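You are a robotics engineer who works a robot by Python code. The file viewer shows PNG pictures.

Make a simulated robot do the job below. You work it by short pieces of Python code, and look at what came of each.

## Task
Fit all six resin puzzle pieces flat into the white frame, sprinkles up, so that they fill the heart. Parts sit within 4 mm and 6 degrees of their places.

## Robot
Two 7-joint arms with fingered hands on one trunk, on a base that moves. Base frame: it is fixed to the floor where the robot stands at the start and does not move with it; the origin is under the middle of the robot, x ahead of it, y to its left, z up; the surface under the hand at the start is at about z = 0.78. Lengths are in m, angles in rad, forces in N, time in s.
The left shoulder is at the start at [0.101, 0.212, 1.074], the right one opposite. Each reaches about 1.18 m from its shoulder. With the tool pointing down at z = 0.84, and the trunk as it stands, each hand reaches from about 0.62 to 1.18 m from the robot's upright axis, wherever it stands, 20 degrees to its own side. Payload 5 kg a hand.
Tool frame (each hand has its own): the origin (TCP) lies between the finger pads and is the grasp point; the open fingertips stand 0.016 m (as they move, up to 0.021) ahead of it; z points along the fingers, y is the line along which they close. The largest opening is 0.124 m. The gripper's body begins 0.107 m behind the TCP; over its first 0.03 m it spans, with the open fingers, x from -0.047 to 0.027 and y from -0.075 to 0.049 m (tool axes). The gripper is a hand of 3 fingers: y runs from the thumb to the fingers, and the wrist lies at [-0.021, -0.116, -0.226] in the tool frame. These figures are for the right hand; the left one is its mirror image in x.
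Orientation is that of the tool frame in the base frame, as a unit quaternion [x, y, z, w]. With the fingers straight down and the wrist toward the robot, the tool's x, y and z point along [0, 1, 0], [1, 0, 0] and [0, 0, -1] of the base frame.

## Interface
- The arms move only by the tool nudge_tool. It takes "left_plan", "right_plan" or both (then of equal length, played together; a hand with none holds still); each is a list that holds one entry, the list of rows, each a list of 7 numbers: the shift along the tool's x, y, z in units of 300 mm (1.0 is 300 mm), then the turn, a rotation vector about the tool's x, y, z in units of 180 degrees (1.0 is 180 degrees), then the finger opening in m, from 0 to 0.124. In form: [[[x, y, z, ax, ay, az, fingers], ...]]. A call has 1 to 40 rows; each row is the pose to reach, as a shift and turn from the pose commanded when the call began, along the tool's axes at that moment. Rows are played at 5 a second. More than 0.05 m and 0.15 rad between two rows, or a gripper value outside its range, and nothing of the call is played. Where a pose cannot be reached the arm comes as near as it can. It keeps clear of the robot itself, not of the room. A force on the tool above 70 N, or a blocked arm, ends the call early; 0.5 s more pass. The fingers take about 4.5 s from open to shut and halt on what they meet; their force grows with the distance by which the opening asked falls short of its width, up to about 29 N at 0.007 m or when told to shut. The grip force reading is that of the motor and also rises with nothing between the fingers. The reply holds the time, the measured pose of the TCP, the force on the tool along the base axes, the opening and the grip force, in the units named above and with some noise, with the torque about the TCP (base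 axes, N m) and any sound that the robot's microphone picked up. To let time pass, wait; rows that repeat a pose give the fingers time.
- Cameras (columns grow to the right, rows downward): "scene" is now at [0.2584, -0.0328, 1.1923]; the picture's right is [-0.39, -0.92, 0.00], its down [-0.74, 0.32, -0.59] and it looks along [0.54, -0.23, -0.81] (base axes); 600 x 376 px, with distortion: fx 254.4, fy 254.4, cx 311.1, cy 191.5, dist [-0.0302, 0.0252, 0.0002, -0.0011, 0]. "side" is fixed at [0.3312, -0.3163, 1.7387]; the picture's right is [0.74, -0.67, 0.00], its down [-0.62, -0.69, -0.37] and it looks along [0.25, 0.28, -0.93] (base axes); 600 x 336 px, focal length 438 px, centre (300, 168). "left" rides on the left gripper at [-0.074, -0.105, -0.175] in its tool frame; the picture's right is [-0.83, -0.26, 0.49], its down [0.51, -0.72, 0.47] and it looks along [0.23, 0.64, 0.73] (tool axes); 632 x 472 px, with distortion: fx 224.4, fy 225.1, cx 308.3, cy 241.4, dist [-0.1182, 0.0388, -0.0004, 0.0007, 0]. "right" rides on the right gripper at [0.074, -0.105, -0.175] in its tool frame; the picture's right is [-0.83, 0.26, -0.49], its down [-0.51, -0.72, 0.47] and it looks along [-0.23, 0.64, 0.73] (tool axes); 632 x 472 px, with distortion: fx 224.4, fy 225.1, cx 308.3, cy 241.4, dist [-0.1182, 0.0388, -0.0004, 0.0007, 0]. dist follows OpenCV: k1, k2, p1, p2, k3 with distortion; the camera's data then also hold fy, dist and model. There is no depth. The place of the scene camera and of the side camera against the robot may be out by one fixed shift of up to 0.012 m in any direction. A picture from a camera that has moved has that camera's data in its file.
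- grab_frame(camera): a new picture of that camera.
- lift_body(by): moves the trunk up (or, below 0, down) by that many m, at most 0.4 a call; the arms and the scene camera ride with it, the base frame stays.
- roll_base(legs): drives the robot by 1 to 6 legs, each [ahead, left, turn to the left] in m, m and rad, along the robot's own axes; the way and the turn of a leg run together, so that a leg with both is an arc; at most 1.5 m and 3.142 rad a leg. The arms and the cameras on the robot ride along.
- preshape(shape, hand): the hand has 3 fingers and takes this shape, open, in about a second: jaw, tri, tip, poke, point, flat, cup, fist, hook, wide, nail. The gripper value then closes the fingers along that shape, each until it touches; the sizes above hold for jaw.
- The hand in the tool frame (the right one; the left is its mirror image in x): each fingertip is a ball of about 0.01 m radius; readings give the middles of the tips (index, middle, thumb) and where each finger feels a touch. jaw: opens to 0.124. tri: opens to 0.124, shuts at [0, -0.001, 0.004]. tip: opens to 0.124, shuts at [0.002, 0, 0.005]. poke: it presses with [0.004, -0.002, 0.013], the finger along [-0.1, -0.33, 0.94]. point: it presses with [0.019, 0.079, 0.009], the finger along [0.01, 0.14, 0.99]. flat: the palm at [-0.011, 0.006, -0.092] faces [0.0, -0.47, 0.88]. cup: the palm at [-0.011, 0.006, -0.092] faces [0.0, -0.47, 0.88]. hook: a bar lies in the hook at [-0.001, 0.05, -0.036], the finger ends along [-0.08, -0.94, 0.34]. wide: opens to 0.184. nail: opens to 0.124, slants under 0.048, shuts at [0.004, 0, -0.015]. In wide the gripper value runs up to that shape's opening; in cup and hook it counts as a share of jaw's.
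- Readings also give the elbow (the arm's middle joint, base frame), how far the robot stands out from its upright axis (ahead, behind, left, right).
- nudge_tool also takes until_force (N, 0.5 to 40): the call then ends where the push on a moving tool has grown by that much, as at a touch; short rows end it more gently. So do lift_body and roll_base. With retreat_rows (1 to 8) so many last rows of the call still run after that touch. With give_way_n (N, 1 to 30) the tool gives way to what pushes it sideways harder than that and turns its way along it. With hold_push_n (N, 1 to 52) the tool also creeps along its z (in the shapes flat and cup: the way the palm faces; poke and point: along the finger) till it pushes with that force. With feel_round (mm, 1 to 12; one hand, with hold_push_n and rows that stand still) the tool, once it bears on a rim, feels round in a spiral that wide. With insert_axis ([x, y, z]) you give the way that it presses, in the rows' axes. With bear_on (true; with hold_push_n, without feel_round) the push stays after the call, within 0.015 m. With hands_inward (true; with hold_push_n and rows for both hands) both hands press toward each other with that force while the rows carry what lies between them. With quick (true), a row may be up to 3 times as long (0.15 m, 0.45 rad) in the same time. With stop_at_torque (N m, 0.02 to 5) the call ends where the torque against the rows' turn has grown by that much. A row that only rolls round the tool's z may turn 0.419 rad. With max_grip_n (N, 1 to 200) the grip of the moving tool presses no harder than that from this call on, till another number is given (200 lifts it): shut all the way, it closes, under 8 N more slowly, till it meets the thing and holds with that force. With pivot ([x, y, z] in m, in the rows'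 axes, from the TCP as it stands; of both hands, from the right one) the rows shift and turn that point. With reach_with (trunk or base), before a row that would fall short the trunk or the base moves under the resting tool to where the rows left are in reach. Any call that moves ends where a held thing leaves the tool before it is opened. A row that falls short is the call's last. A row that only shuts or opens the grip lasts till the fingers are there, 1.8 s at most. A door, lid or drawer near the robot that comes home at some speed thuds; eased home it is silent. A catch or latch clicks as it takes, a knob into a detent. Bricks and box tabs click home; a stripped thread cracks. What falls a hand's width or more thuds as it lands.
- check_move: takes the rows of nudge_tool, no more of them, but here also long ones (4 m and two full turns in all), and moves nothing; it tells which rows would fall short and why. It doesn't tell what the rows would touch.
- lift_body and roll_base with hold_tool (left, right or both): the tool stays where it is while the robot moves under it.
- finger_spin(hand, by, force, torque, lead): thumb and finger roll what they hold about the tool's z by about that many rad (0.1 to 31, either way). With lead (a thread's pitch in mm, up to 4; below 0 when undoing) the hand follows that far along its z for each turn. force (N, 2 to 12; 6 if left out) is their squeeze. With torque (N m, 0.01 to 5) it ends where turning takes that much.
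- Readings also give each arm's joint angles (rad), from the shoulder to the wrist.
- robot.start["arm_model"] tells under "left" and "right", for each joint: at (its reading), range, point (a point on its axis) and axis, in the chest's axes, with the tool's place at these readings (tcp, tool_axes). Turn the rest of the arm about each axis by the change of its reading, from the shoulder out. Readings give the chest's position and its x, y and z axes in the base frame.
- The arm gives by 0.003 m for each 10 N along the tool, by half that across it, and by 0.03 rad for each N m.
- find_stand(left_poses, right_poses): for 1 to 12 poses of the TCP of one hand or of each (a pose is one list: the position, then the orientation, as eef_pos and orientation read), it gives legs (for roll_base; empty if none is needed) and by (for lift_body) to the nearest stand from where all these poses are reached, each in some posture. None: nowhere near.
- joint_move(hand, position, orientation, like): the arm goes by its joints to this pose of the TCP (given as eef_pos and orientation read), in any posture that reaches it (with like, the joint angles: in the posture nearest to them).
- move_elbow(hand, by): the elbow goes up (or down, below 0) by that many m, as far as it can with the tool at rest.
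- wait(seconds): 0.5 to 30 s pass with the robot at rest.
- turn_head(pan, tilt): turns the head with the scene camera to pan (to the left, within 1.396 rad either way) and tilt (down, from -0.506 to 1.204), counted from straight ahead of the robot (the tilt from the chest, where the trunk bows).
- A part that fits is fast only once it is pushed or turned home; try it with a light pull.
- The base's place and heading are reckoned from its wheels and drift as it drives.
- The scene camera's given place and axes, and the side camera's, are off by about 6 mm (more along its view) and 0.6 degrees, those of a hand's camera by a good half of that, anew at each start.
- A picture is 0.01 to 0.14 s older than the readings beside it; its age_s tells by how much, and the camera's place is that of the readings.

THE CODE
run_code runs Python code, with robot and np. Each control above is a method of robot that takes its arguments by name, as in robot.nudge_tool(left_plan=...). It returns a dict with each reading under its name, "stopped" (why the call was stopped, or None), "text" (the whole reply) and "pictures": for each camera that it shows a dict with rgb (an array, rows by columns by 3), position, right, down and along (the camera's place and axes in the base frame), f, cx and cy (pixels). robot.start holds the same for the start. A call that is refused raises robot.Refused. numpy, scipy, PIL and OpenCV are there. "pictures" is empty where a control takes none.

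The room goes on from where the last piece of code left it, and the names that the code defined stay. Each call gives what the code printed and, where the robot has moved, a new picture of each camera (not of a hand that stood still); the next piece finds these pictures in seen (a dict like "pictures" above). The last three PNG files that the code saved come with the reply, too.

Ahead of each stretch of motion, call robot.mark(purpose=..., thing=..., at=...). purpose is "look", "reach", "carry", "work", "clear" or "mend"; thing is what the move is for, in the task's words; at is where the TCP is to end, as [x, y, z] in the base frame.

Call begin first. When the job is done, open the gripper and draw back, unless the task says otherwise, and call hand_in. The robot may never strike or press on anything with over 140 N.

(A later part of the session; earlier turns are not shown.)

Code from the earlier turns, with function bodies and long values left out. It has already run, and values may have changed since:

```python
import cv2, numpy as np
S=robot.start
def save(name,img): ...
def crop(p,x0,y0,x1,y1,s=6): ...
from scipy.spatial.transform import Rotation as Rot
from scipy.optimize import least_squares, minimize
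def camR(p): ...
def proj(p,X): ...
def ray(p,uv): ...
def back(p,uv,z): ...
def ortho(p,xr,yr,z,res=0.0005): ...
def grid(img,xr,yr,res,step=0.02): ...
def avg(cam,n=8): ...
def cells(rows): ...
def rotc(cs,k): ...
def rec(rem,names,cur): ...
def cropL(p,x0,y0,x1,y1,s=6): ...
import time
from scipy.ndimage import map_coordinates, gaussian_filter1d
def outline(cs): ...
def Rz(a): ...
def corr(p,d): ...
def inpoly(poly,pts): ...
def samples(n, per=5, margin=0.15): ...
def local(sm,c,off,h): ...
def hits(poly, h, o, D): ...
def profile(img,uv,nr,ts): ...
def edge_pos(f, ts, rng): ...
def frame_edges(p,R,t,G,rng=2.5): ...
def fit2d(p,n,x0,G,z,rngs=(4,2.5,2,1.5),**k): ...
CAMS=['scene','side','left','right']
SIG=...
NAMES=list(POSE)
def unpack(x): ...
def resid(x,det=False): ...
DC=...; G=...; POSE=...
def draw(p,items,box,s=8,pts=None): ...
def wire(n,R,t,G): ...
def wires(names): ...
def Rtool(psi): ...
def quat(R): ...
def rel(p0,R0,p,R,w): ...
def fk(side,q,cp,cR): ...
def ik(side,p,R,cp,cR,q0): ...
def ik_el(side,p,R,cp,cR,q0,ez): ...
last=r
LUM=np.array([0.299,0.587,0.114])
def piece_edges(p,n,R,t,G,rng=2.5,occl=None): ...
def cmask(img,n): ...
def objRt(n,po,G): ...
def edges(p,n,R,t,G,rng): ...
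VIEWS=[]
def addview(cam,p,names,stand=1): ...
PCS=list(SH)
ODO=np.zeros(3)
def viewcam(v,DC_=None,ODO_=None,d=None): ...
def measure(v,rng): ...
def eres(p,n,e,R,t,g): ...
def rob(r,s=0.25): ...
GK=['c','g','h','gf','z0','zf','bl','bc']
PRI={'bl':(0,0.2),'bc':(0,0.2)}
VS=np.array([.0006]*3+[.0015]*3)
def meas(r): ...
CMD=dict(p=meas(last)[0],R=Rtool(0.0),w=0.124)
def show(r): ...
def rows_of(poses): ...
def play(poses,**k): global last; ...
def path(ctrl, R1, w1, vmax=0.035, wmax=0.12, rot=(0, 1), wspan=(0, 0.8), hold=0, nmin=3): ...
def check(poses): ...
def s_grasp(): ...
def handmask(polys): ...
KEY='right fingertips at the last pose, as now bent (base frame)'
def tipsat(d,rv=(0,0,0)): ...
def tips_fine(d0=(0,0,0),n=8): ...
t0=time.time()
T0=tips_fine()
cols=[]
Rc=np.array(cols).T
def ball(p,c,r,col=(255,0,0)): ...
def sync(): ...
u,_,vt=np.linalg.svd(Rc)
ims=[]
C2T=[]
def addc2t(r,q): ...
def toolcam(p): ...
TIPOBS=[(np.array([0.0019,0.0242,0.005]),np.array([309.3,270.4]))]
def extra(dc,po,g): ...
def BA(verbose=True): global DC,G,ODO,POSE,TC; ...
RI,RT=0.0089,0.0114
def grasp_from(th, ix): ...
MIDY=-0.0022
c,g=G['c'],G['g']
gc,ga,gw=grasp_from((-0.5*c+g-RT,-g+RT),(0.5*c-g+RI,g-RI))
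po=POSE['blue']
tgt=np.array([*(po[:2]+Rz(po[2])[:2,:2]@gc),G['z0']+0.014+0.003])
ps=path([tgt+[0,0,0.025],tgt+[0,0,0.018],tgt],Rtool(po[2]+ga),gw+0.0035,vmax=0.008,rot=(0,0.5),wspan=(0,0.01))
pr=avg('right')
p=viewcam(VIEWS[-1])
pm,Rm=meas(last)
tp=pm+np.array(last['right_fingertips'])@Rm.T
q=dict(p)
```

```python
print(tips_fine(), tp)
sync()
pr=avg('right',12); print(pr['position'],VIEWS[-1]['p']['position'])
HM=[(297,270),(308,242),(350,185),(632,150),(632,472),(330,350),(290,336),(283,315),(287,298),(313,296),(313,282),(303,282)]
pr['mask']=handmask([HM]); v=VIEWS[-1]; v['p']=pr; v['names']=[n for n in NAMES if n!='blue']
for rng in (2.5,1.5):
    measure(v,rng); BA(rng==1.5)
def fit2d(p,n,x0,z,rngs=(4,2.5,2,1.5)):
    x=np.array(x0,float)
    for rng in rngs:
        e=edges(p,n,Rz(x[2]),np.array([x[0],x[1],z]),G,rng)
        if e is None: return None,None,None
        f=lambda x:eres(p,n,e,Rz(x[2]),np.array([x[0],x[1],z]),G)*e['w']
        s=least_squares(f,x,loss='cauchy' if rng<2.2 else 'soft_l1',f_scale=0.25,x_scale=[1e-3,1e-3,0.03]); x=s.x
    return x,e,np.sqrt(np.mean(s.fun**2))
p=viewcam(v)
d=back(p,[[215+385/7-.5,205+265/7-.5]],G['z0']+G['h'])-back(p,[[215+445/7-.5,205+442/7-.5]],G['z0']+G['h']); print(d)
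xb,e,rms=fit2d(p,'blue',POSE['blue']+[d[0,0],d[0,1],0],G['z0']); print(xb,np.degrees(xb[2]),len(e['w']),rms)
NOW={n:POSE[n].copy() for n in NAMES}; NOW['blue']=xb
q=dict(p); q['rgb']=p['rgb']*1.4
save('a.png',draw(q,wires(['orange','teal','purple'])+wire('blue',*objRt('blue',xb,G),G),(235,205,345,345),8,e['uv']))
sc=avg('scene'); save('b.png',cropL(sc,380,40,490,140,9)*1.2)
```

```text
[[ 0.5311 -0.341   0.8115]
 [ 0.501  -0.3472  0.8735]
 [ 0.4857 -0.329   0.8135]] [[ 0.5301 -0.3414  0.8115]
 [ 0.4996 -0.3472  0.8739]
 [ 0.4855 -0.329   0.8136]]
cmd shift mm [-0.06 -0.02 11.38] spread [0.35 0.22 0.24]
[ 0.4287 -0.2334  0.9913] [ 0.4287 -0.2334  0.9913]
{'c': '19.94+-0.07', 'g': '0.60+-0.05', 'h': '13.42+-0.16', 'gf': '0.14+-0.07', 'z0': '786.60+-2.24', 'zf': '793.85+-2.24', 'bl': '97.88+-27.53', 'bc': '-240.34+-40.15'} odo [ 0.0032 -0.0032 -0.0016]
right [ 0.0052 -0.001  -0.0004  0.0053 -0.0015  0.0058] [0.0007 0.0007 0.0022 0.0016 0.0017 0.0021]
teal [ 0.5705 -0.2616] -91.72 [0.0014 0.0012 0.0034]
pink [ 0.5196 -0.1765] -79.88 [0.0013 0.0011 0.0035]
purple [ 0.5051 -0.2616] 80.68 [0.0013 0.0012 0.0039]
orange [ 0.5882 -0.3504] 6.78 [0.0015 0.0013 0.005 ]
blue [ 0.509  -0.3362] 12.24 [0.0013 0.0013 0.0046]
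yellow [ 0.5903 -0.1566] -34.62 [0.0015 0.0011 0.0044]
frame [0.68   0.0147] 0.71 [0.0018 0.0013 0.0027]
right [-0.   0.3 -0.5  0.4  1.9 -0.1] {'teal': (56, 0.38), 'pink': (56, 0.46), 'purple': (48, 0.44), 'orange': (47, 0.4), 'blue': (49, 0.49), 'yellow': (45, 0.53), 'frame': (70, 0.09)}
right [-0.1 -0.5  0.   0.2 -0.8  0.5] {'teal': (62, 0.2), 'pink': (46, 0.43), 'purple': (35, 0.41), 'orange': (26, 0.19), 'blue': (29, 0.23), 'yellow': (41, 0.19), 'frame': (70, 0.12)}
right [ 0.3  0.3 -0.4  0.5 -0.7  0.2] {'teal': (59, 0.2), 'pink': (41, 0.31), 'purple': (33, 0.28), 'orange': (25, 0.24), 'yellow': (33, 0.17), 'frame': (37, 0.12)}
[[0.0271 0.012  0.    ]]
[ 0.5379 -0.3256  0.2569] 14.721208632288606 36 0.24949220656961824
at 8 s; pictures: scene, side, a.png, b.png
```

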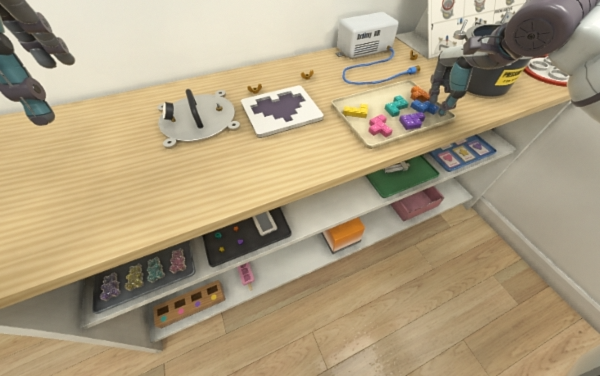

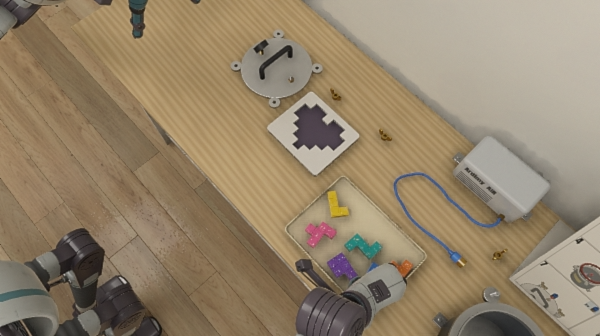

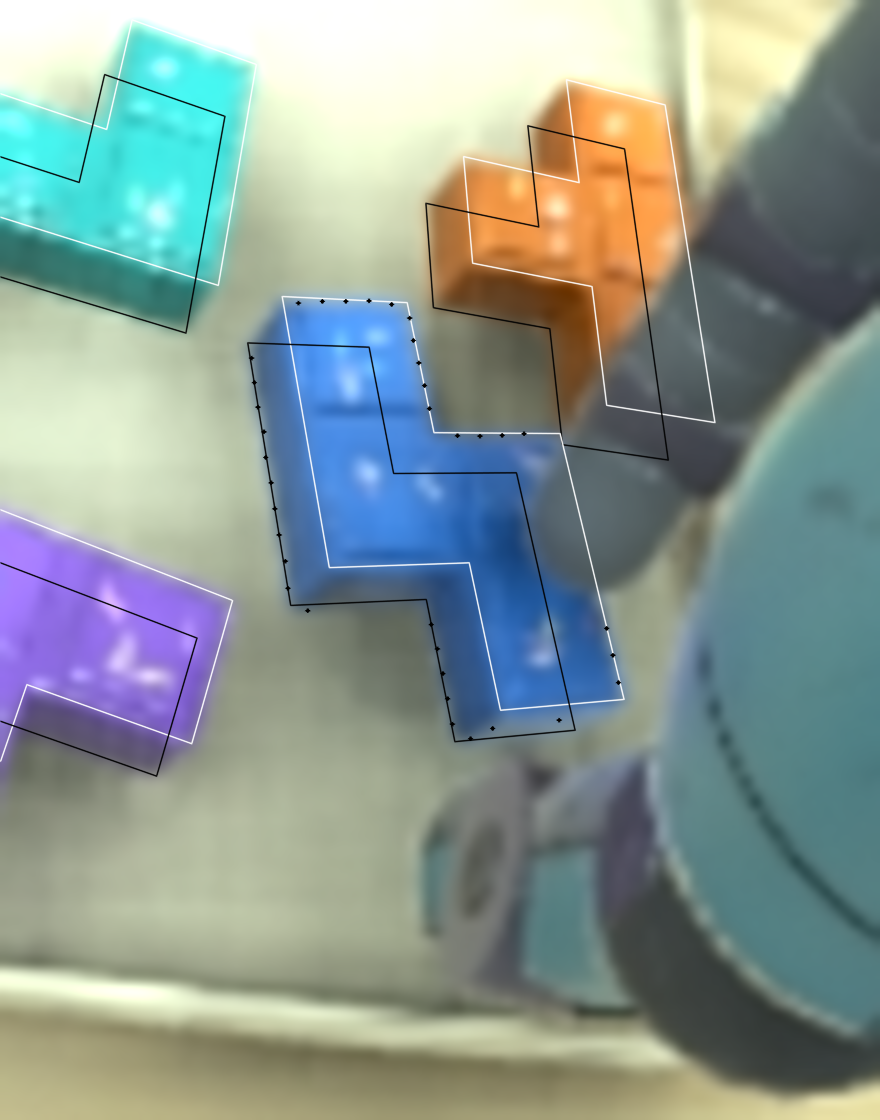

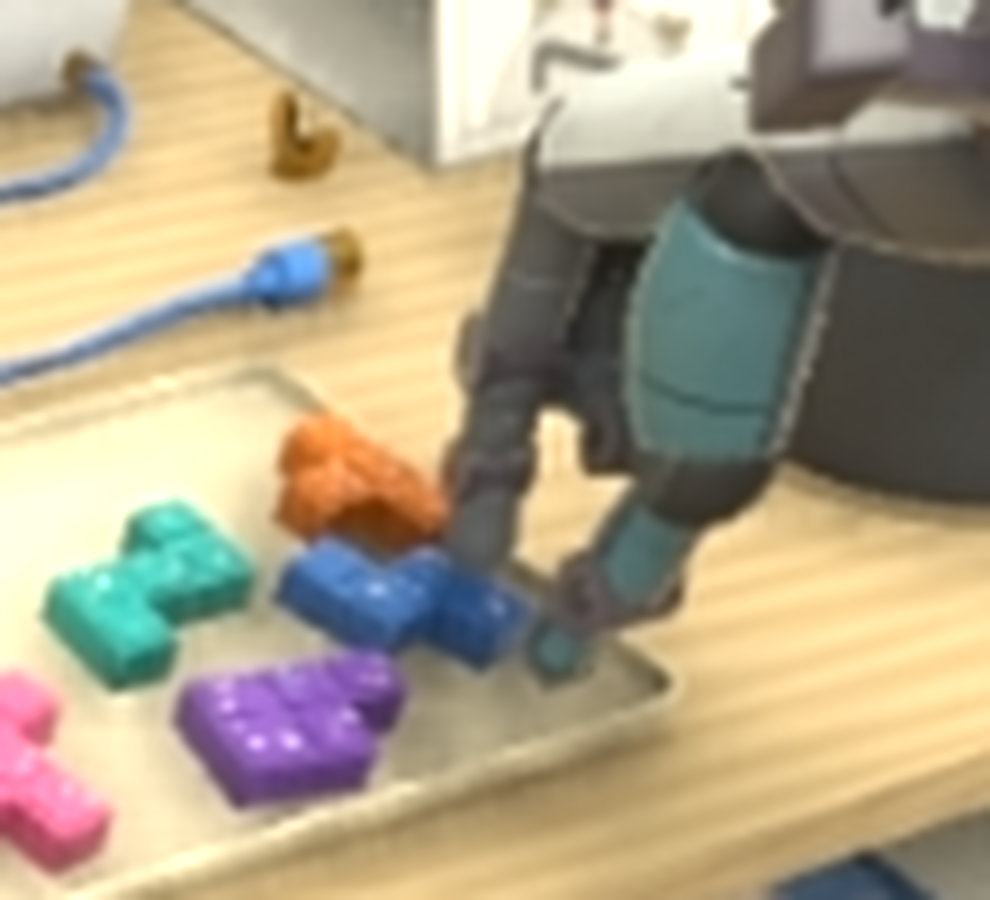

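```python
PRI['z0']=(0.7865,0.0006); BA(False); print(G)
NOW={n:POSE[n].copy() for n in NAMES}; NOW['blue']=fit2d(viewcam(v),'blue',xb,G['z0'],(2,1.5))[0]
MIDY=-0.0012
c,g=G['c'],G['g']
gc,ga,gw=grasp_from((-0.5*c+g-RT,-g+RT),(0.5*c-g+RI,g-RI))
ZG=0.806
po=NOW['blue']; tgt=np.array([*(po[:2]+Rz(po[2])[:2,:2]@gc),ZG]); print(po,tgt)
robot.mark(purpose='mend',thing='blue puzzle piece',at=[float(a) for a in tgt])
p0=CMD['p']
ps=path([p0+[0,0,0.014],tgt+[0,0,0.026],tgt+[0,0,0.02],tgt+[0,0,0.012],tgt],Rtool(po[2]+ga),gw+0.008,vmax=0.006,rot=(0.1,0.6),wspan=(0.15,0.16))
for a in ps: print(a[0],round(a[2],4))
if check(ps): r=play(ps,until_force=3.0)
def nowwires(names): return sum([wire(n,*objRt(n,NOW[n],G),G) for n in names],[])
def look(names,n=10):
    global pr
    pr=avg('right',n); addc2t(last,pr); pr['mask']=handmask([HM]); addview('right',pr,names); v=VIEWS[-1]
    for rng in (3,1.5):
        measure(v,rng)
        def f(d):
            p=viewcam(v,d=d); return np.concatenate([rob(eres(p,n,e,*objRt(n,POSE[n],G),G)*e['w'],0.25 if rng<2 else 1.0) for n,e in v['obs'].items()]+[d/VS])
        v['d']=least_squares(f,v['d'],x_scale=VS).x
    p=viewcam(v); print('view',np.round(v['d']*1000,1),{n:(len(e['w']),round(float(np.sqrt(np.mean(eres(p,n,e,*objRt(n,POSE[n],G),G)**2))),2)) for n,e in v['obs'].items()})
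    return p
def toolpose(p):
    tc=corr(toolcam(pr),DC['right']); R=camR(p).T@camR(tc); return p['position']-R@tc['position'],R
def bright(p,k=1.4): q=dict(p); q['rgb']=p['rgb']*k; return q
def balls(p):
    pm,Rm=toolpose(p); tp=pm+np.array(last['right_fingertips'])@Rm.T; return [ball(p,tp[0],RI),ball(p,tp[2],RT)]
p=look(['teal','pink','purple','yellow','frame'])
xb,e,rms=fit2d(p,'blue',NOW['blue'],G['z0']); print(xb,rms,toolpose(p)[0])
save('a.png',draw(bright(p),nowwires(PCS)+balls(p),(235,225,355,355),8,e['uv'] if e else None))
```

```text
{'c': np.float64(0.019938332178351205), 'g': np.float64(0.000600652298021383), 'h': np.float64(0.013426596989228594), 'gf': np.float64(0.00013578057046639003), 'z0': np.float64(0.7865064486881658), 'zf': np.float64(0.7937578674278982), 'bl': np.float64(0.09788060667360958), 'bc': np.float64(-0.24024804120782828)}
[ 0.5379 -0.3257  0.257 ] [ 0.5374 -0.3257  0.806 ]
[ 0.5088 -0.3359  0.8173] 0.0266
[ 0.5097 -0.3356  0.82  ] 0.0312
[ 0.5127 -0.3345  0.8236] 0.0312
[ 0.5176 -0.3327  0.8263] 0.0312
[ 0.523  -0.3308  0.8276] 0.0312
[ 0.5285 -0.3289  0.8275] 0.0312
[ 0.5336 -0.327   0.8254] 0.0312
[ 0.5365 -0.326   0.8206] 0.0312
[ 0.5373 -0.3257  0.8148] 0.0312
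[ 0.5374 -0.3257  0.8099] 0.0312
[ 0.5374 -0.3257  0.807 ] 0.0312
[ 0.5374 -0.3257  0.806 ] 0.0312
12 rows: every row is in reach
t 10.6 stop None | pos [ 0.5365 -0.3254  0.8056] cmd [ 0.5374 -0.3257  0.806 ] err mm [-0.9  0.3 -0.4] rot [-0.0009  0.0044  0.0013]
 F [0.3, -0.8, -0.7] T [0.01, 0.0, -0.02] w 0.0323 gf 0.1 tips [[0.0005, 0.0256, 0.005], [-0.013, -0.0044, -0.0575], [-0.0003, -0.0259, 0.0028]]
 q [0.56, 1.367, 0.122, 2.077, 0.969, -1.229, 0.78] elbow [0.0119, -0.4849, 0.9788] chest [-0.0309, 0.1953, 1.0869] {"right joints allow a turn about the tool's z of": [1.047, -3.665]}
view [-0.1  0.4 -0.2 -0.2  0.1 -0.7] {'teal': (55, 0.21), 'pink': (39, 0.21), 'purple': (34, 0.3), 'yellow': (33, 0.18), 'frame': (40, 0.14)}
[ 0.5378 -0.3257  0.2613] 0.14594675973823013 [ 0.5362 -0.3255  0.8061]
at 11 s; pictures: scene, right, side, a.png
```

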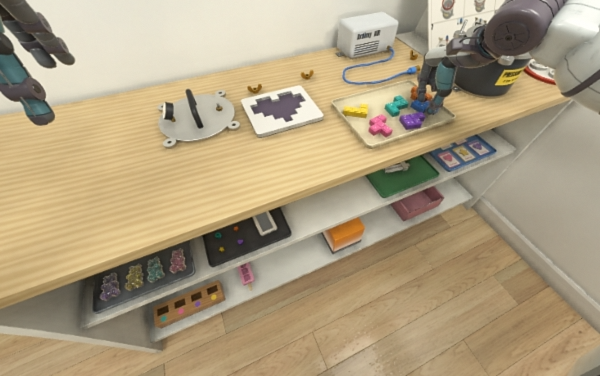

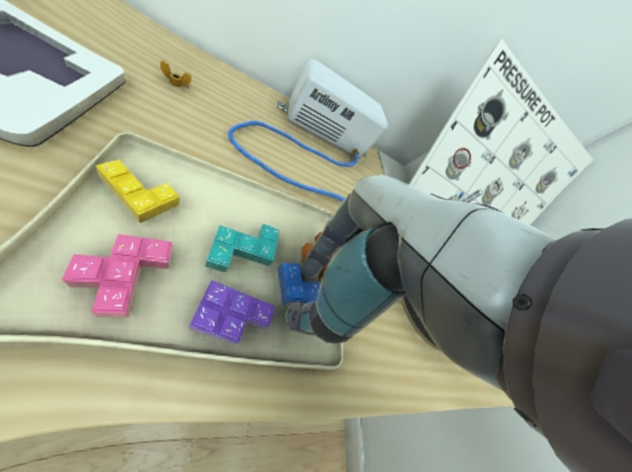

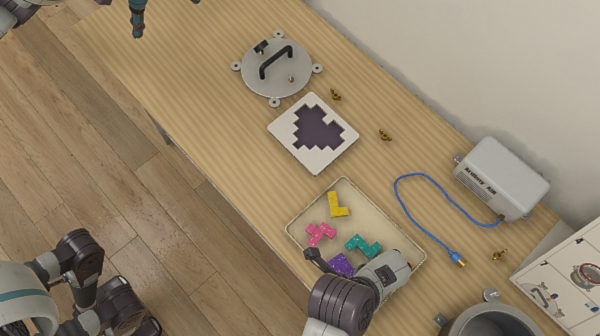

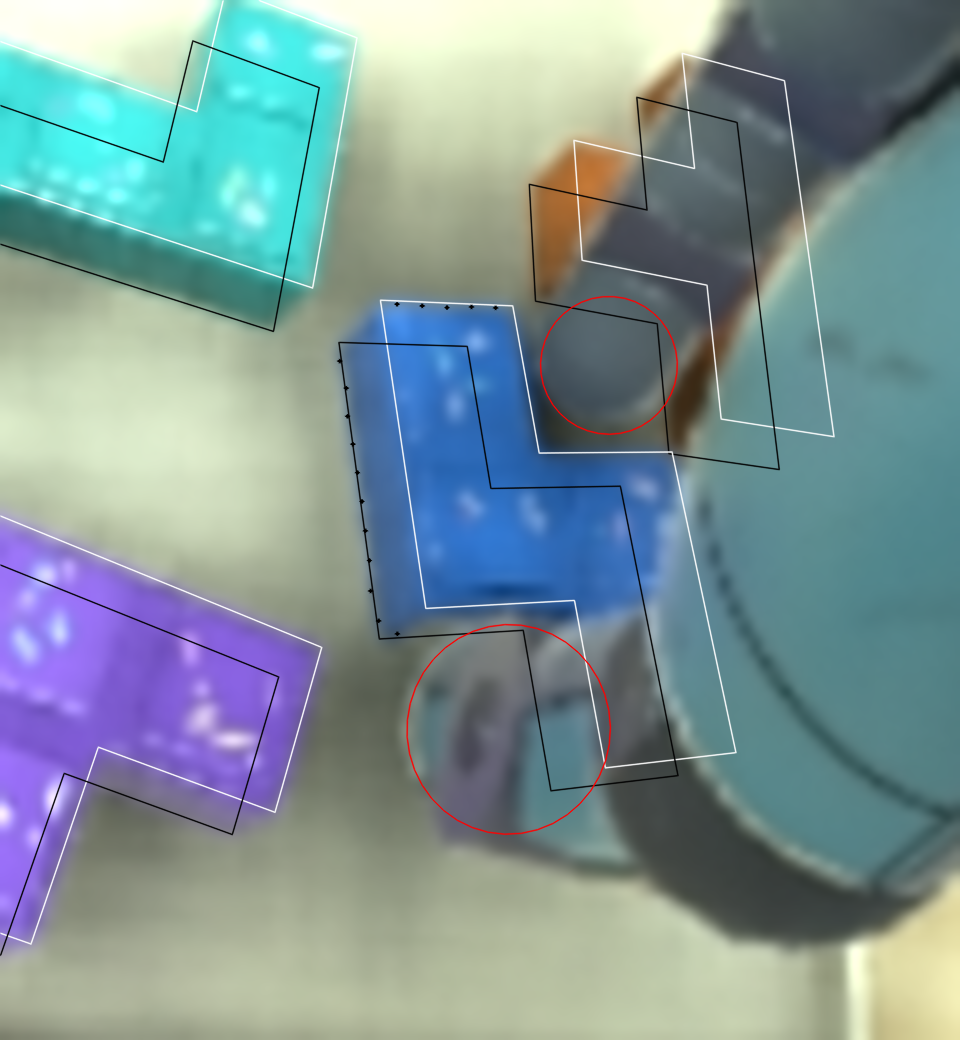

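```python
def shut(n=6,rows=2): return play([(CMD['p'],CMD['R'],0.0)]*rows,max_grip_n=n)
robot.mark(purpose='reach',thing='blue puzzle piece',at=[float(a) for a in CMD['p']])
r=shut(6)
p=look(['teal','pink','purple','yellow','frame'])
xb,e,rms=fit2d(p,'blue',NOW['blue'],G['z0']); print(xb,rms,toolpose(p)[0])
save('a.png',draw(bright(p),nowwires(['blue'])+balls(p),(255,245,345,345),10,e['uv'] if e else None))
```

```text
t 12.3 stop None | pos [ 0.5373 -0.3255  0.8068] cmd [ 0.5374 -0.3257  0.806 ] err mm [-0.1  0.2  0.8] rot [-0.0012  0.0016 -0.0003]
 F [0.0, -0.7, 2.5] T [0.04, 0.01, 0.0] w 0.0185 gf 3.1 tips [[0.0021, 0.0194, 0.0042], [-0.0128, -0.0042, -0.0638], [0.0006, -0.019, 0.0026]]
 q [0.56, 1.368, 0.122, 2.077, 0.97, -1.229, 0.78] elbow [0.0146, -0.4859, 0.9801] chest [-0.031, 0.1955, 1.087] {'left_mean force': [-0.03, -0.1, 0.03], 'right_mean force': [-0.25, -0.01, 0.7], 'right_touch': [[0.0019, 0.0134, 0.0095], None, [0.0013, -0.0128, 0.0088]], "right joints allow a turn about the tool's z of": [1.047, -3.665]}
view [ 0.2 -0.9  0.2  1.1 -0.3 -0.7] {'teal': (59, 0.23), 'pink': (40, 0.27), 'purple': (33, 0.41), 'yellow': (34, 0.22), 'frame': (40, 0.11)}
[ 0.5382 -0.3239  0.2249] 0.07990447608358897 [ 0.5367 -0.3255  0.8075]
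at 12 s; pictures: scene, right, side, a.png
```

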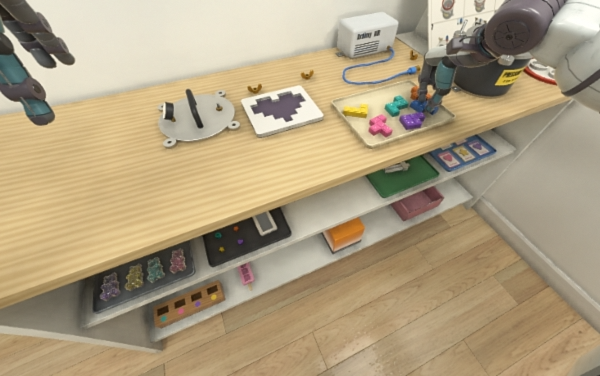

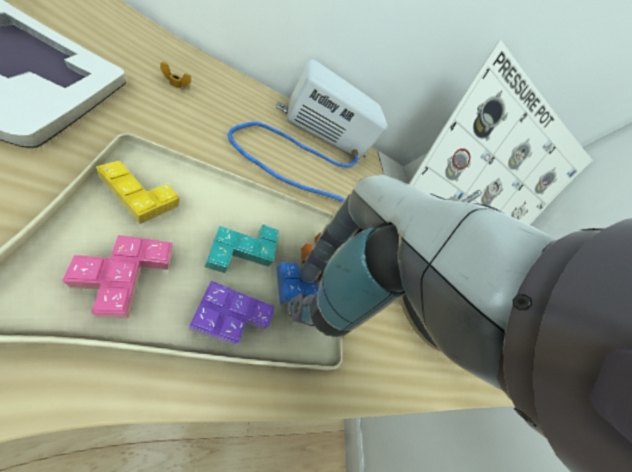

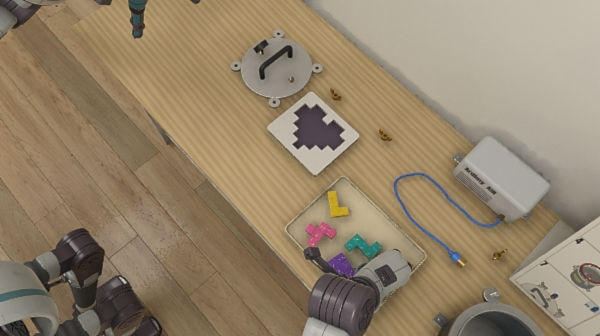

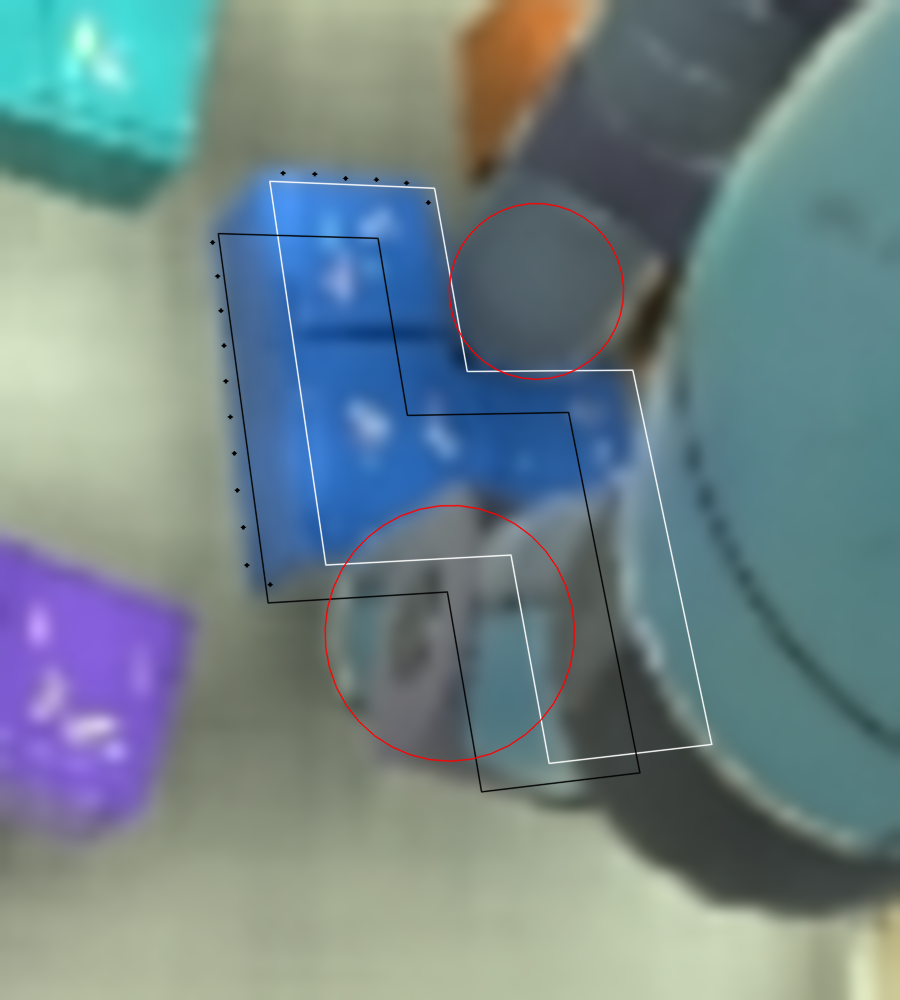

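```python
print(tips_fine())
P_closed=pr
pm,Rm=toolpose(p); Rw,tw=objRt('blue',xb,G)
INH=dict(R=Rm.T@Rw,t=Rm.T@(tw-pm)); print(INH['t'])
robot.mark(purpose='carry',thing='blue puzzle piece',at=[0.710,-0.035,0.811])
r=play(path([CMD['p']+[0,0,0.016]],CMD['R'],0.0,vmax=0.006))
p=look(['teal','pink','purple','yellow','frame'])
def held(p):
    pm,Rm=toolpose(p); return Rm@INH['R'],pm+Rm@INH['t']
Rw,tw=held(p)
save('a.png',np.hstack([draw(bright(p),wire('blue',Rw,tw,G)+balls(p),(260,245,340,340),9),cropL(bright(P_closed),260,245,340,340,9)]))
sc=avg('scene'); save('b.png',cropL(sc,380,50,470,130,10)*1.2)
```

```text
[[ 0.5561 -0.3288  0.8011]
 [ 0.53   -0.3374  0.8701]
 [ 0.5189 -0.321   0.8031]]
[0.002  0.0011 0.0209]
t 13.2 stop stopped in row 4 (right hand): the held thing left the tool; the commanded pose is now the measured one | pos [ 0.537  -0.3255  0.8206] cmd [ 0.5374 -0.3257  0.822 ] err mm [-0.4  0.2 -1.4] rot [-0.0012  0.0016 -0.0003]
 F [-0.3, 0.5, -1.1] T [-0.02, 0.01, 0.01] w 0.016 gf 0.0 tips [[0.0018, 0.0171, 0.0058], [-0.0131, -0.0049, -0.0606], [0.0003, -0.0177, 0.0031]]
 q [0.571, 1.381, 0.136, 2.08, 0.993, -1.243, 0.778] elbow [0.0147, -0.4843, 0.9872] chest [-0.0308, 0.1954, 1.0869] {"right joints allow a turn about the tool's z of": [1.047, -3.665], 'stopped in row 4 (right hand)': 'the held thing left the tool; the commanded pose is now the measured one'}
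clock: 13.2
left_eef_pos: [0.5623, 0.3551, 1.0008]
left_orientation: [0.707, 0.707, 0.0, 0.001]
left_wrist_force: [-0.2, -0.5, 0.8]
left_wrist_torque: [0.01, 0.01, 0.01]
left_width: 0.1237
left_gripper_force: 0.0
left_shape: jaw
left_fingertips: [[-0.0089, 0.0712, 0.0046], [0.0158, 0.0715, 0.0046], [0.0004, -0.072, 0.002]]
left_joint angles: [1.775, 0.693, -0.644, 2.19, 0.942, -2.011, 0.97]
left_elbow: [0.3454, 0.6939, 0.9398]
right_eef_pos: [0.537, -0.3255, 0.8206]
right_orientation: [0.792, 0.61, -0.001, 0.0]
right_wrist_force: [-0.3, 0.5, -1.1]
right_wrist_torque: [-0.02, 0.01, 0.01]
right_width: 0.016
right_gripper_force: 0.0
right_shape: tip
right_fingertips: [[0.0018, 0.0171, 0.0058], [-0.0131, -0.0049, -0.0606], [0.0003, -0.0177, 0.0031]]
right_joint angles: [0.571, 1.381, 0.136, 2.08, 0.993, -1.243, 0.778]
right_elbow: [0.0147, -0.4843, 0.9872]
right joints allow a turn about the tool's z of: [1.047, -3.665]
trunk travel left (down, up): [-0.263, 0.3]
robot x, y, heading: [-0.114, 0.1963, -0.003]
stands out: [0.773, 0.299, 0.594, 0.769]
chest position: [-0.0308, 0.1954, 1.0869]
chest axes: [[0.8014, 0.0002, -0.5981], [-0.0003, 1.0, -0.0001], [0.5981, 0.0002, 0.8014]]
head pan, tilt: [-0.403, 0.939]
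stopped in row 4 (right hand): the held thing left the tool; the commanded pose is now the measured one
view [-0.6 -0.6 -0.5  1.7 -0.7  0.2] {'teal': (60, 0.25), 'pink': (39, 0.2), 'purple': (35, 0.41), 'yellow': (35, 0.31), 'frame': (46, 0.13)}
at 14 s; pictures: scene, right, side, a.png, b.png
```

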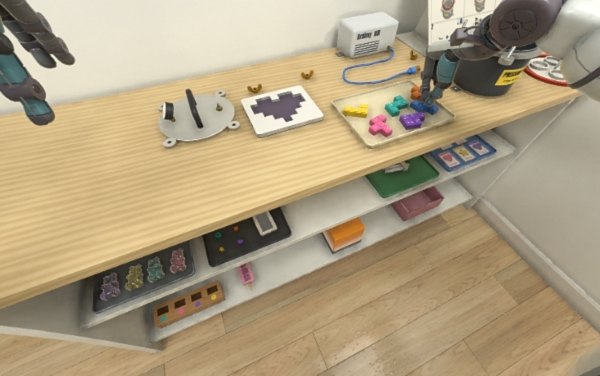

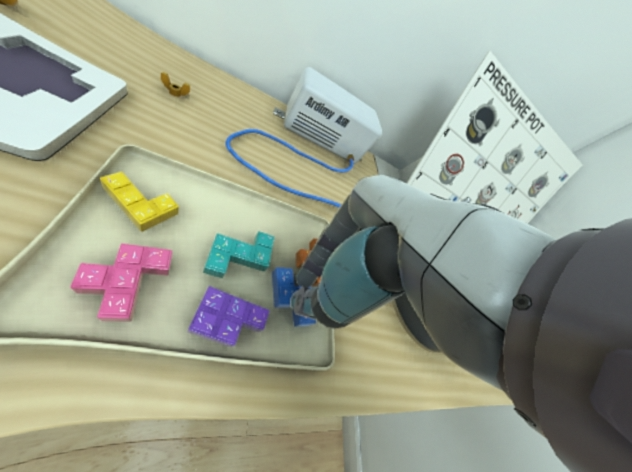

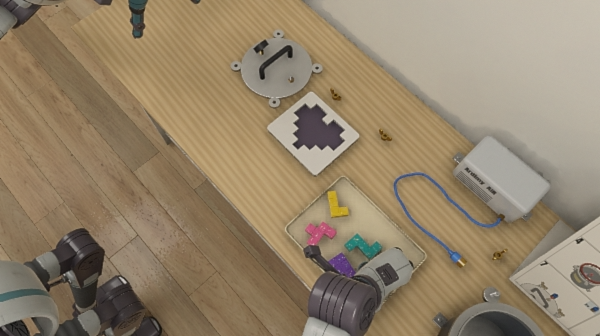

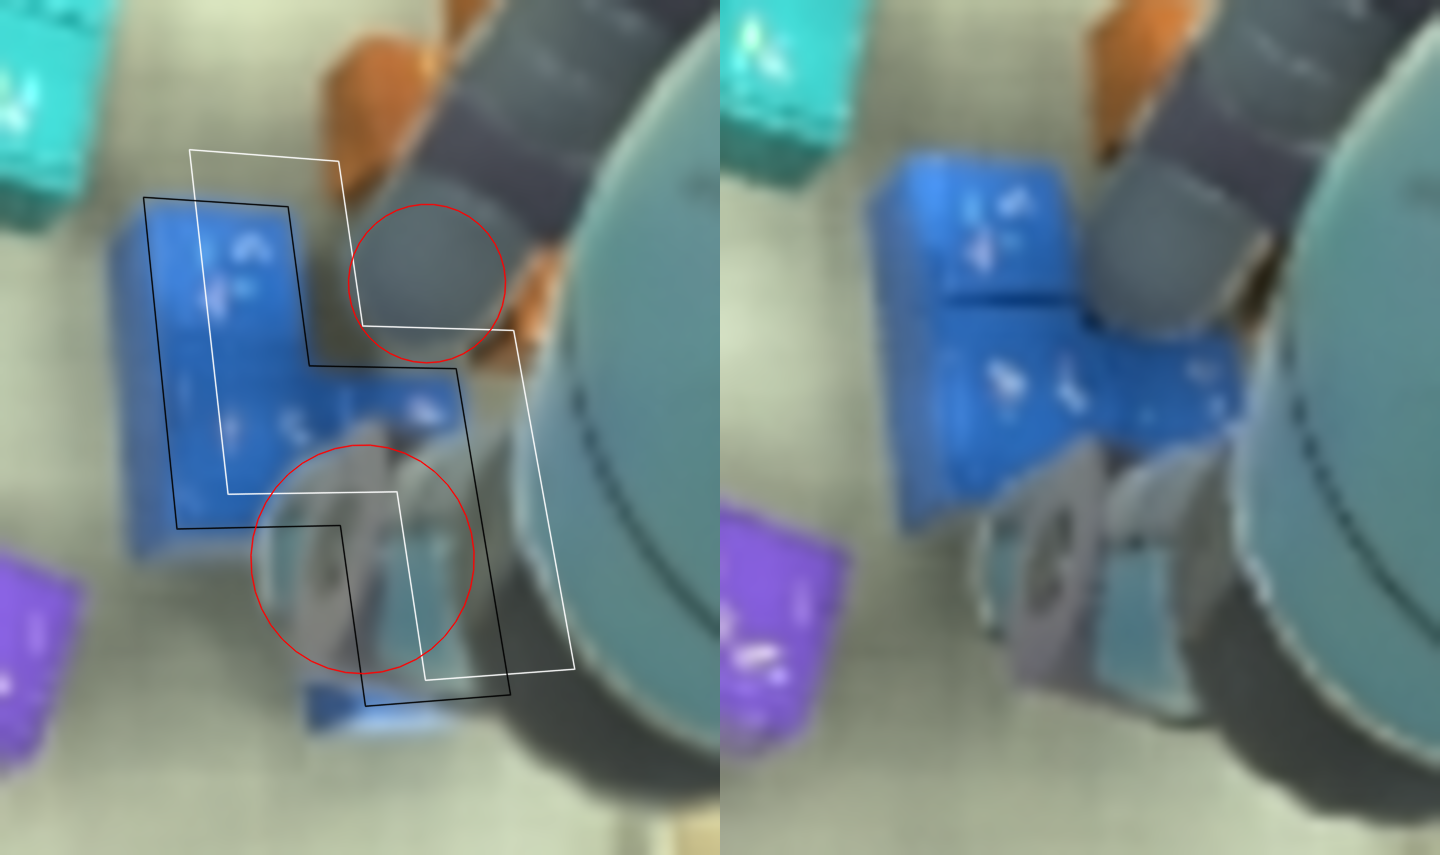

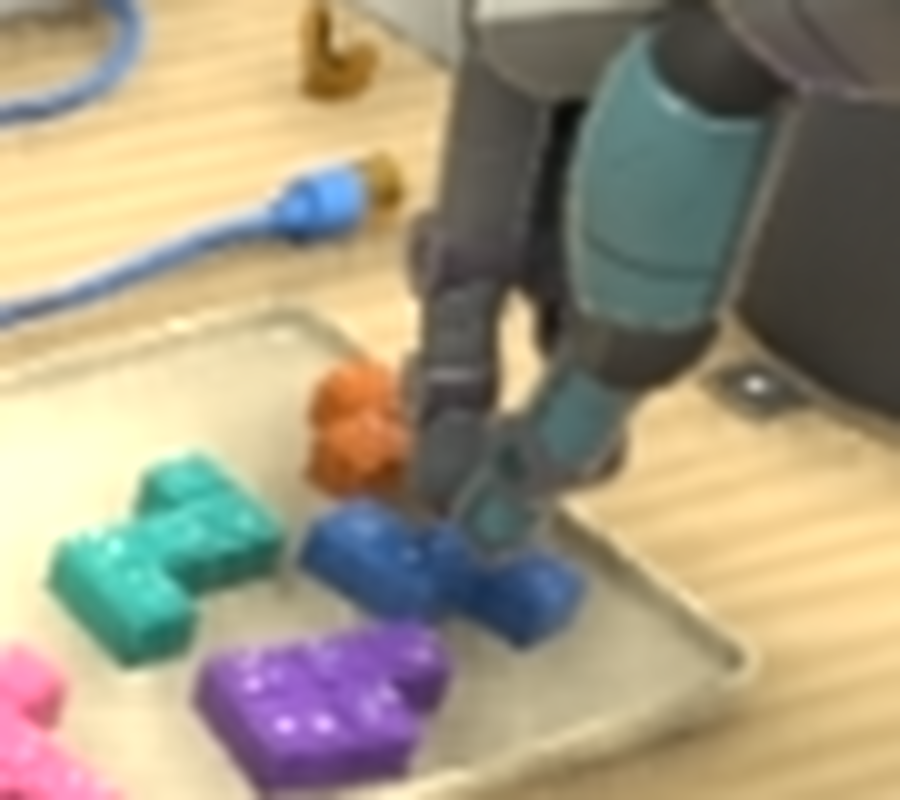

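```python
def syncR():
    T0=tips_fine(); cols=[(tips_fine(d)-T0).mean(0)/sum(d) for d in ([0.15,0,0],[0,0.15,0],[0,0,-0.15])]
    u,_,vt=np.linalg.svd(np.array(cols).T); print('cmd rot',Rot.from_matrix(u@vt@CMD['R'].T).as_rotvec()); CMD['R']=u@vt; sync()
CMD['w']=0.016; syncR()
xb,e,rms=fit2d(p,'blue',xb,G['z0']); print(xb,rms,len(e['w'])); NOW['blue']=xb
tgt=np.array([*(xb[:2]+Rz(xb[2])[:2,:2]@[0.5*c,0.35*c]),0.834])
robot.mark(purpose='mend',thing='blue puzzle piece',at=[float(tgt[0]),float(tgt[1]),0.79])
ps=path([CMD['p']+[0,0,0.01],tgt],Rtool(xb[2]),0.045)
if check(ps): r=play(ps)
r=robot.preshape(shape='nail',hand='right'); last=r; show(r); CMD['w']=0.124
r=play([(CMD['p'],CMD['R'],0.046)]*2)
p=look(['teal','pink','purple','yellow','frame'])
save('a.png',draw(bright(p),nowwires(['blue'])+balls(p),(250,215,380,375),7))
sc=avg('scene'); save('b.png',cropL(sc,390,30,480,120,10)*1.2)
```

```text
cmd rot [-0.0011  0.0023  0.0004]
cmd shift mm [-0.31  0.39 -2.83] spread [4.52 1.82 1.49]
[ 0.5379 -0.3235  0.205 ] 0.15104686902618966 28
6 rows: every row is in reach
t 15.3 stop None | pos [ 0.5456 -0.3156  0.836 ] cmd [ 0.5462 -0.3146  0.834 ] err mm [-0.6 -1.   2. ] rot [-0.0025 -0.0031  0.0004]
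 F [0.2, -0.1, 0.3] T [0.02, -0.03, 0.04] w 0.0377 gf 0.2 tips [[0.0012, 0.0323, 0.0057], [-0.0128, -0.0033, -0.0565], [0.0005, -0.0318, 0.0044]]
 q [0.592, 1.407, 0.143, 1.977, 1.332, -1.084, 0.195] elbow [0.02, -0.4914, 0.9984] chest [-0.0308, 0.1956, 1.0869] {"right joints allow a turn about the tool's z of": [1.396, -3.142]}
t 16.2 stop None | pos [ 0.5456 -0.3159  0.8359] cmd [ 0.5462 -0.3146  0.834 ] err mm [-0.6 -1.3  1.9] rot [-0.0025 -0.0031 -0.0024]
 F [0.3, 0.2, -0.3] T [-0.02, -0.03, 0.0] w 0.1095 gf 0.1 tips [[-0.0001, 0.0702, 0.003], [-0.0128, -0.0033, -0.0565], [0.0011, -0.0707, 0.0021]]
 q [0.592, 1.405, 0.145, 1.977, 1.332, -1.086, 0.197] elbow [0.0171, -0.4888, 0.9992] chest [-0.0308, 0.1954, 1.0869] {}
t 18.0 stop None | pos [ 0.5456 -0.3159  0.8359] cmd [ 0.5462 -0.3146  0.834 ] err mm [-0.6 -1.3  1.9] rot [-0.0025 -0.0031 -0.0024]
 F [0.4, 0.3, 0.0] T [-0.02, 0.0, 0.01] w 0.0482 gf 0.1 tips [[0.0032, 0.0331, -0.0154], [-0.0128, -0.0033, -0.0565], [0.0033, -0.0333, -0.0153]]
 q [0.592, 1.405, 0.143, 1.977, 1.332, -1.086, 0.197] elbow [0.0171, -0.4888, 0.9992] chest [-0.0308, 0.1954, 1.0869] {'left_mean force': [0.0, 0.16, -0.06], 'right_mean force': [0.15, 0.0, 0.23], "right joints allow a turn about the tool's z of": [1.396, -3.142]}
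view [0.4 0.1 0.2 0.2 2.3 1.3] {'teal': (64, 0.26), 'pink': (42, 0.3), 'purple': (39, 0.62), 'yellow': (42, 0.49), 'frame': (140, 0.18)}
at 18 s; pictures: scene, right, side, a.png, b.png
```

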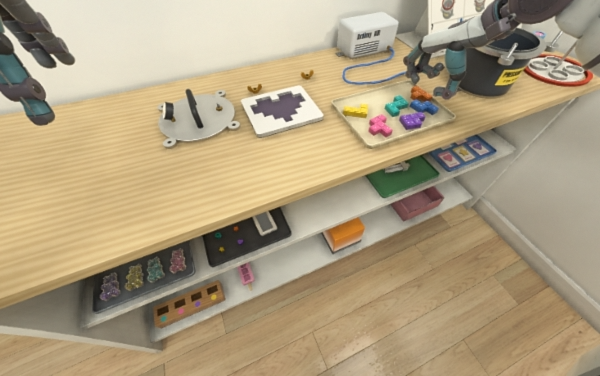

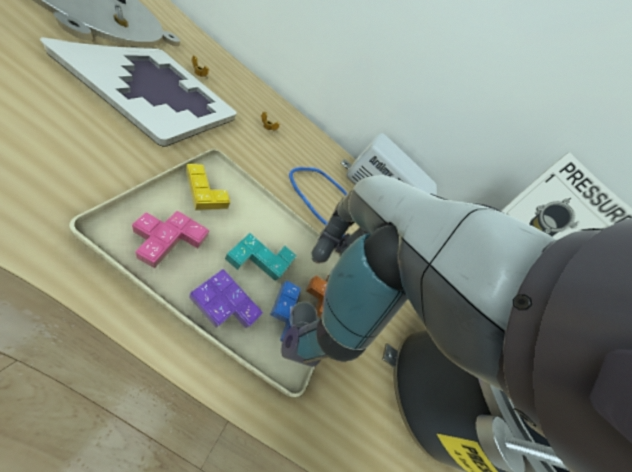

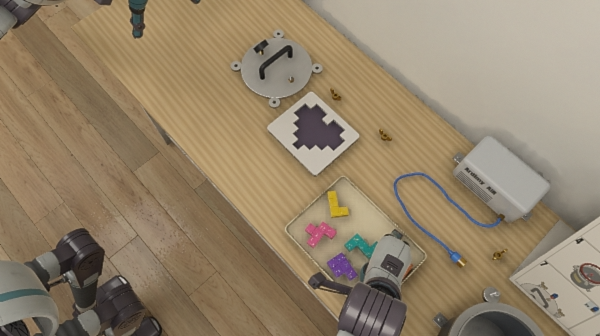

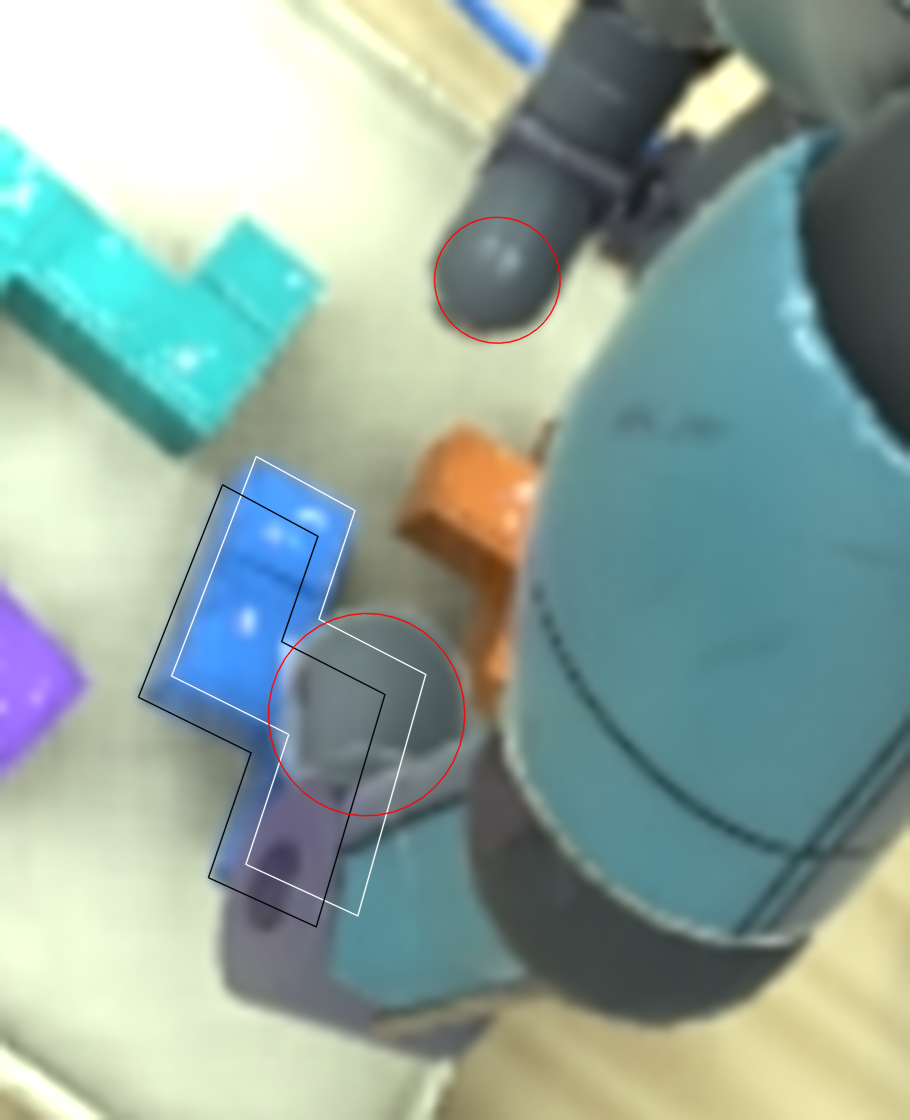

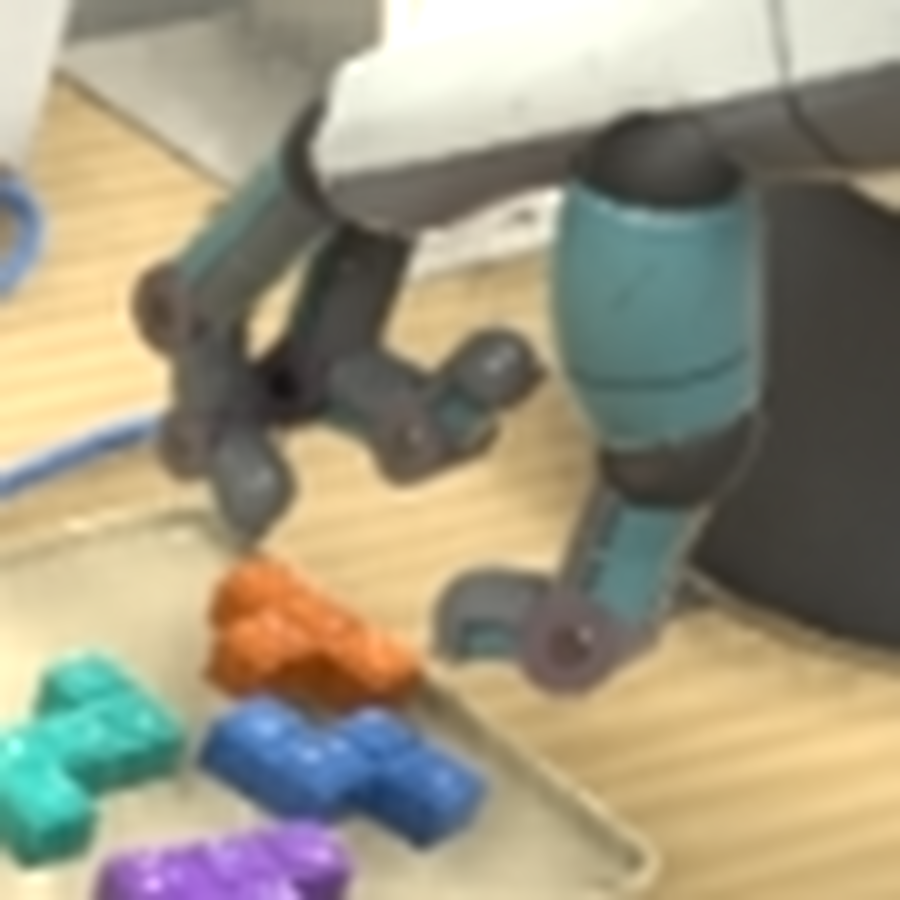

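```python
sync()
sc=avg('scene',24); sd_=avg('side',8)
addview('scene',sc,['teal','pink','purple','yellow','frame']); measure(VIEWS[-1],2.5); BA(False); measure(VIEWS[-1],1.5); measure(VIEWS[-2],1.5); BA()
psc=viewcam(VIEWS[-1]); p=viewcam(VIEWS[-2]); pm,Rm=toolpose(p); print(pm)
def plane_view(cam,pm,Rm,x0,res=0.00012):
    ys=np.arange(0.085,-0.085,-res); zs=np.arange(-0.075,0.015,res); Z,Y=np.meshgrid(zs,ys,indexing='ij')
    uv=proj(cam,np.stack([0*Y+x0,Y,Z],-1)@Rm.T+pm).astype(np.float32)
    im=np.clip(cv2.remap(cam['rgb'].astype(np.float32),uv[...,0],uv[...,1],cv2.INTER_LANCZOS4)*1.3,0,255).astype(np.uint8)
    o=im.copy()
    for y in np.arange(-0.08,0.081,0.01): cv2.line(o,(int((0.085-y)/res),0),(int((0.085-y)/res),im.shape[0]),(0,0,0),1); cv2.putText(im,'%d'%round(y*1000),(int((0.085-y)/res),12),0,0.4,(255,0,0),1)
    for z in np.arange(-0.07,0.011,0.01): cv2.line(o,(0,int((z+0.075)/res)),(im.shape[1],int((z+0.075)/res)),(0,0,0),1); cv2.putText(im,'%d'%round(z*1000),(0,int((z+0.075)/res)),0,0.4,(255,0,0),1)
    im=cv2.addWeighted(im,0.85,o,0.15,0)
    for t,r_ in zip(last['right_fingertips'],(0.0095,0.0095,0.0105)): cv2.circle(im,(int((0.085-t[1])/res),int((t[2]+0.075)/res)),int(r_/res),(255,0,0),1,cv2.LINE_AA)
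    return im
save('a.png',plane_view(psc,pm,Rm,0.0032)); save('b.png',plane_view(psc,pm,Rm,-0.0128))
print(Rm.T@(psc['position']-pm))
lf=avg('left',16); pl=corr(lf,DC['left']); print(proj(pl,pm[None]),Rm.T@(pl['position']-pm))
save('c.png',cropL(lf,0,0,632,472,2))
```

```text
cmd shift mm [-0.39 -0.56  1.85] spread [0.37 0.03 0.44]
{'c': '19.95+-0.05', 'g': '0.53+-0.03', 'h': '13.38+-0.11', 'gf': '0.21+-0.05', 'z0': '786.58+-0.56', 'zf': '793.92+-0.63', 'bl': '145.13+-19.92', 'bc': '-213.57+-30.64'} odo [ 0.0029 -0.0033 -0.0011]
right [ 0.0051 -0.0008 -0.0007  0.0063 -0.0012  0.0057] [0.0006 0.0006 0.0009 0.0014 0.0015 0.002 ]
teal [ 0.5701 -0.2614] -91.62 [0.0007 0.0007 0.0028]
pink [ 0.5192 -0.1764] -79.8 [0.0008 0.0007 0.0029]
purple [ 0.5047 -0.2616] 80.67 [0.0007 0.0007 0.0031]
orange [ 0.5879 -0.3503] 6.85 [0.0007 0.0007 0.0049]
blue [ 0.5087 -0.3362] 12.21 [0.0007 0.0007 0.0044]
yellow [ 0.5898 -0.1564] -34.65 [0.0008 0.0007 0.0035]
frame [0.6796 0.015 ] 0.71 [0.0011 0.001  0.0026]
right [ 0.   0.6 -0.7  0.1  1.6 -0.2] {'teal': (56, 0.4), 'pink': (56, 0.48), 'purple': (48, 0.47), 'orange': (47, 0.41), 'blue': (49, 0.53), 'yellow': (45, 0.61), 'frame': (70, 0.09)}
right [-0.1 -0.3  0.1 -0.3 -1.1  0.5] {'teal': (62, 0.22), 'pink': (46, 0.48), 'purple': (35, 0.39), 'orange': (26, 0.18), 'blue': (29, 0.23), 'yellow': (41, 0.26), 'frame': (70, 0.12)}
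right [ 0.3  0.5 -0.4  0.1 -0.8  0.3] {'teal': (59, 0.21), 'pink': (41, 0.34), 'purple': (33, 0.23), 'orange': (25, 0.23), 'yellow': (33, 0.16), 'frame': (37, 0.12)}
right [-0.   0.6 -0.2 -0.7 -0.1 -0.7] {'teal': (55, 0.18), 'pink': (39, 0.22), 'purple': (34, 0.25), 'yellow': (33, 0.19), 'frame': (40, 0.14)}
right [ 0.2 -0.7  0.2  0.6 -0.5 -0.7] {'teal': (59, 0.21), 'pink': (40, 0.3), 'purple': (33, 0.38), 'yellow': (34, 0.21), 'frame': (40, 0.1)}
right [-0.5 -0.4 -0.5  1.2 -0.9  0.2] {'teal': (60, 0.24), 'pink': (39, 0.21), 'purple': (35, 0.39), 'yellow': (35, 0.35), 'frame': (46, 0.11)}
right [ 0.3  0.2  0.3 -0.1  1.8  1.3] {'teal': (63, 0.24), 'pink': (43, 0.31), 'purple': (40, 0.7), 'yellow': (42, 0.54), 'frame': (140, 0.18)}
scene [ 0.1 -0.1  0.   0.2  0.5  0.5] {'teal': (33, 0.75), 'pink': (36, 0.29), 'purple': (26, 0.7), 'yellow': (50, 0.38), 'frame': (70, 0.09)}
[ 0.5462 -0.3151  0.8359]
[ 0.5546 -0.2977 -0.3522]
[[ 8251.4209 -2422.3434]] [ 0.6038  0.0324 -0.3397]
at 18 s; pictures: scene, side, a.png, b.png, c.png
```

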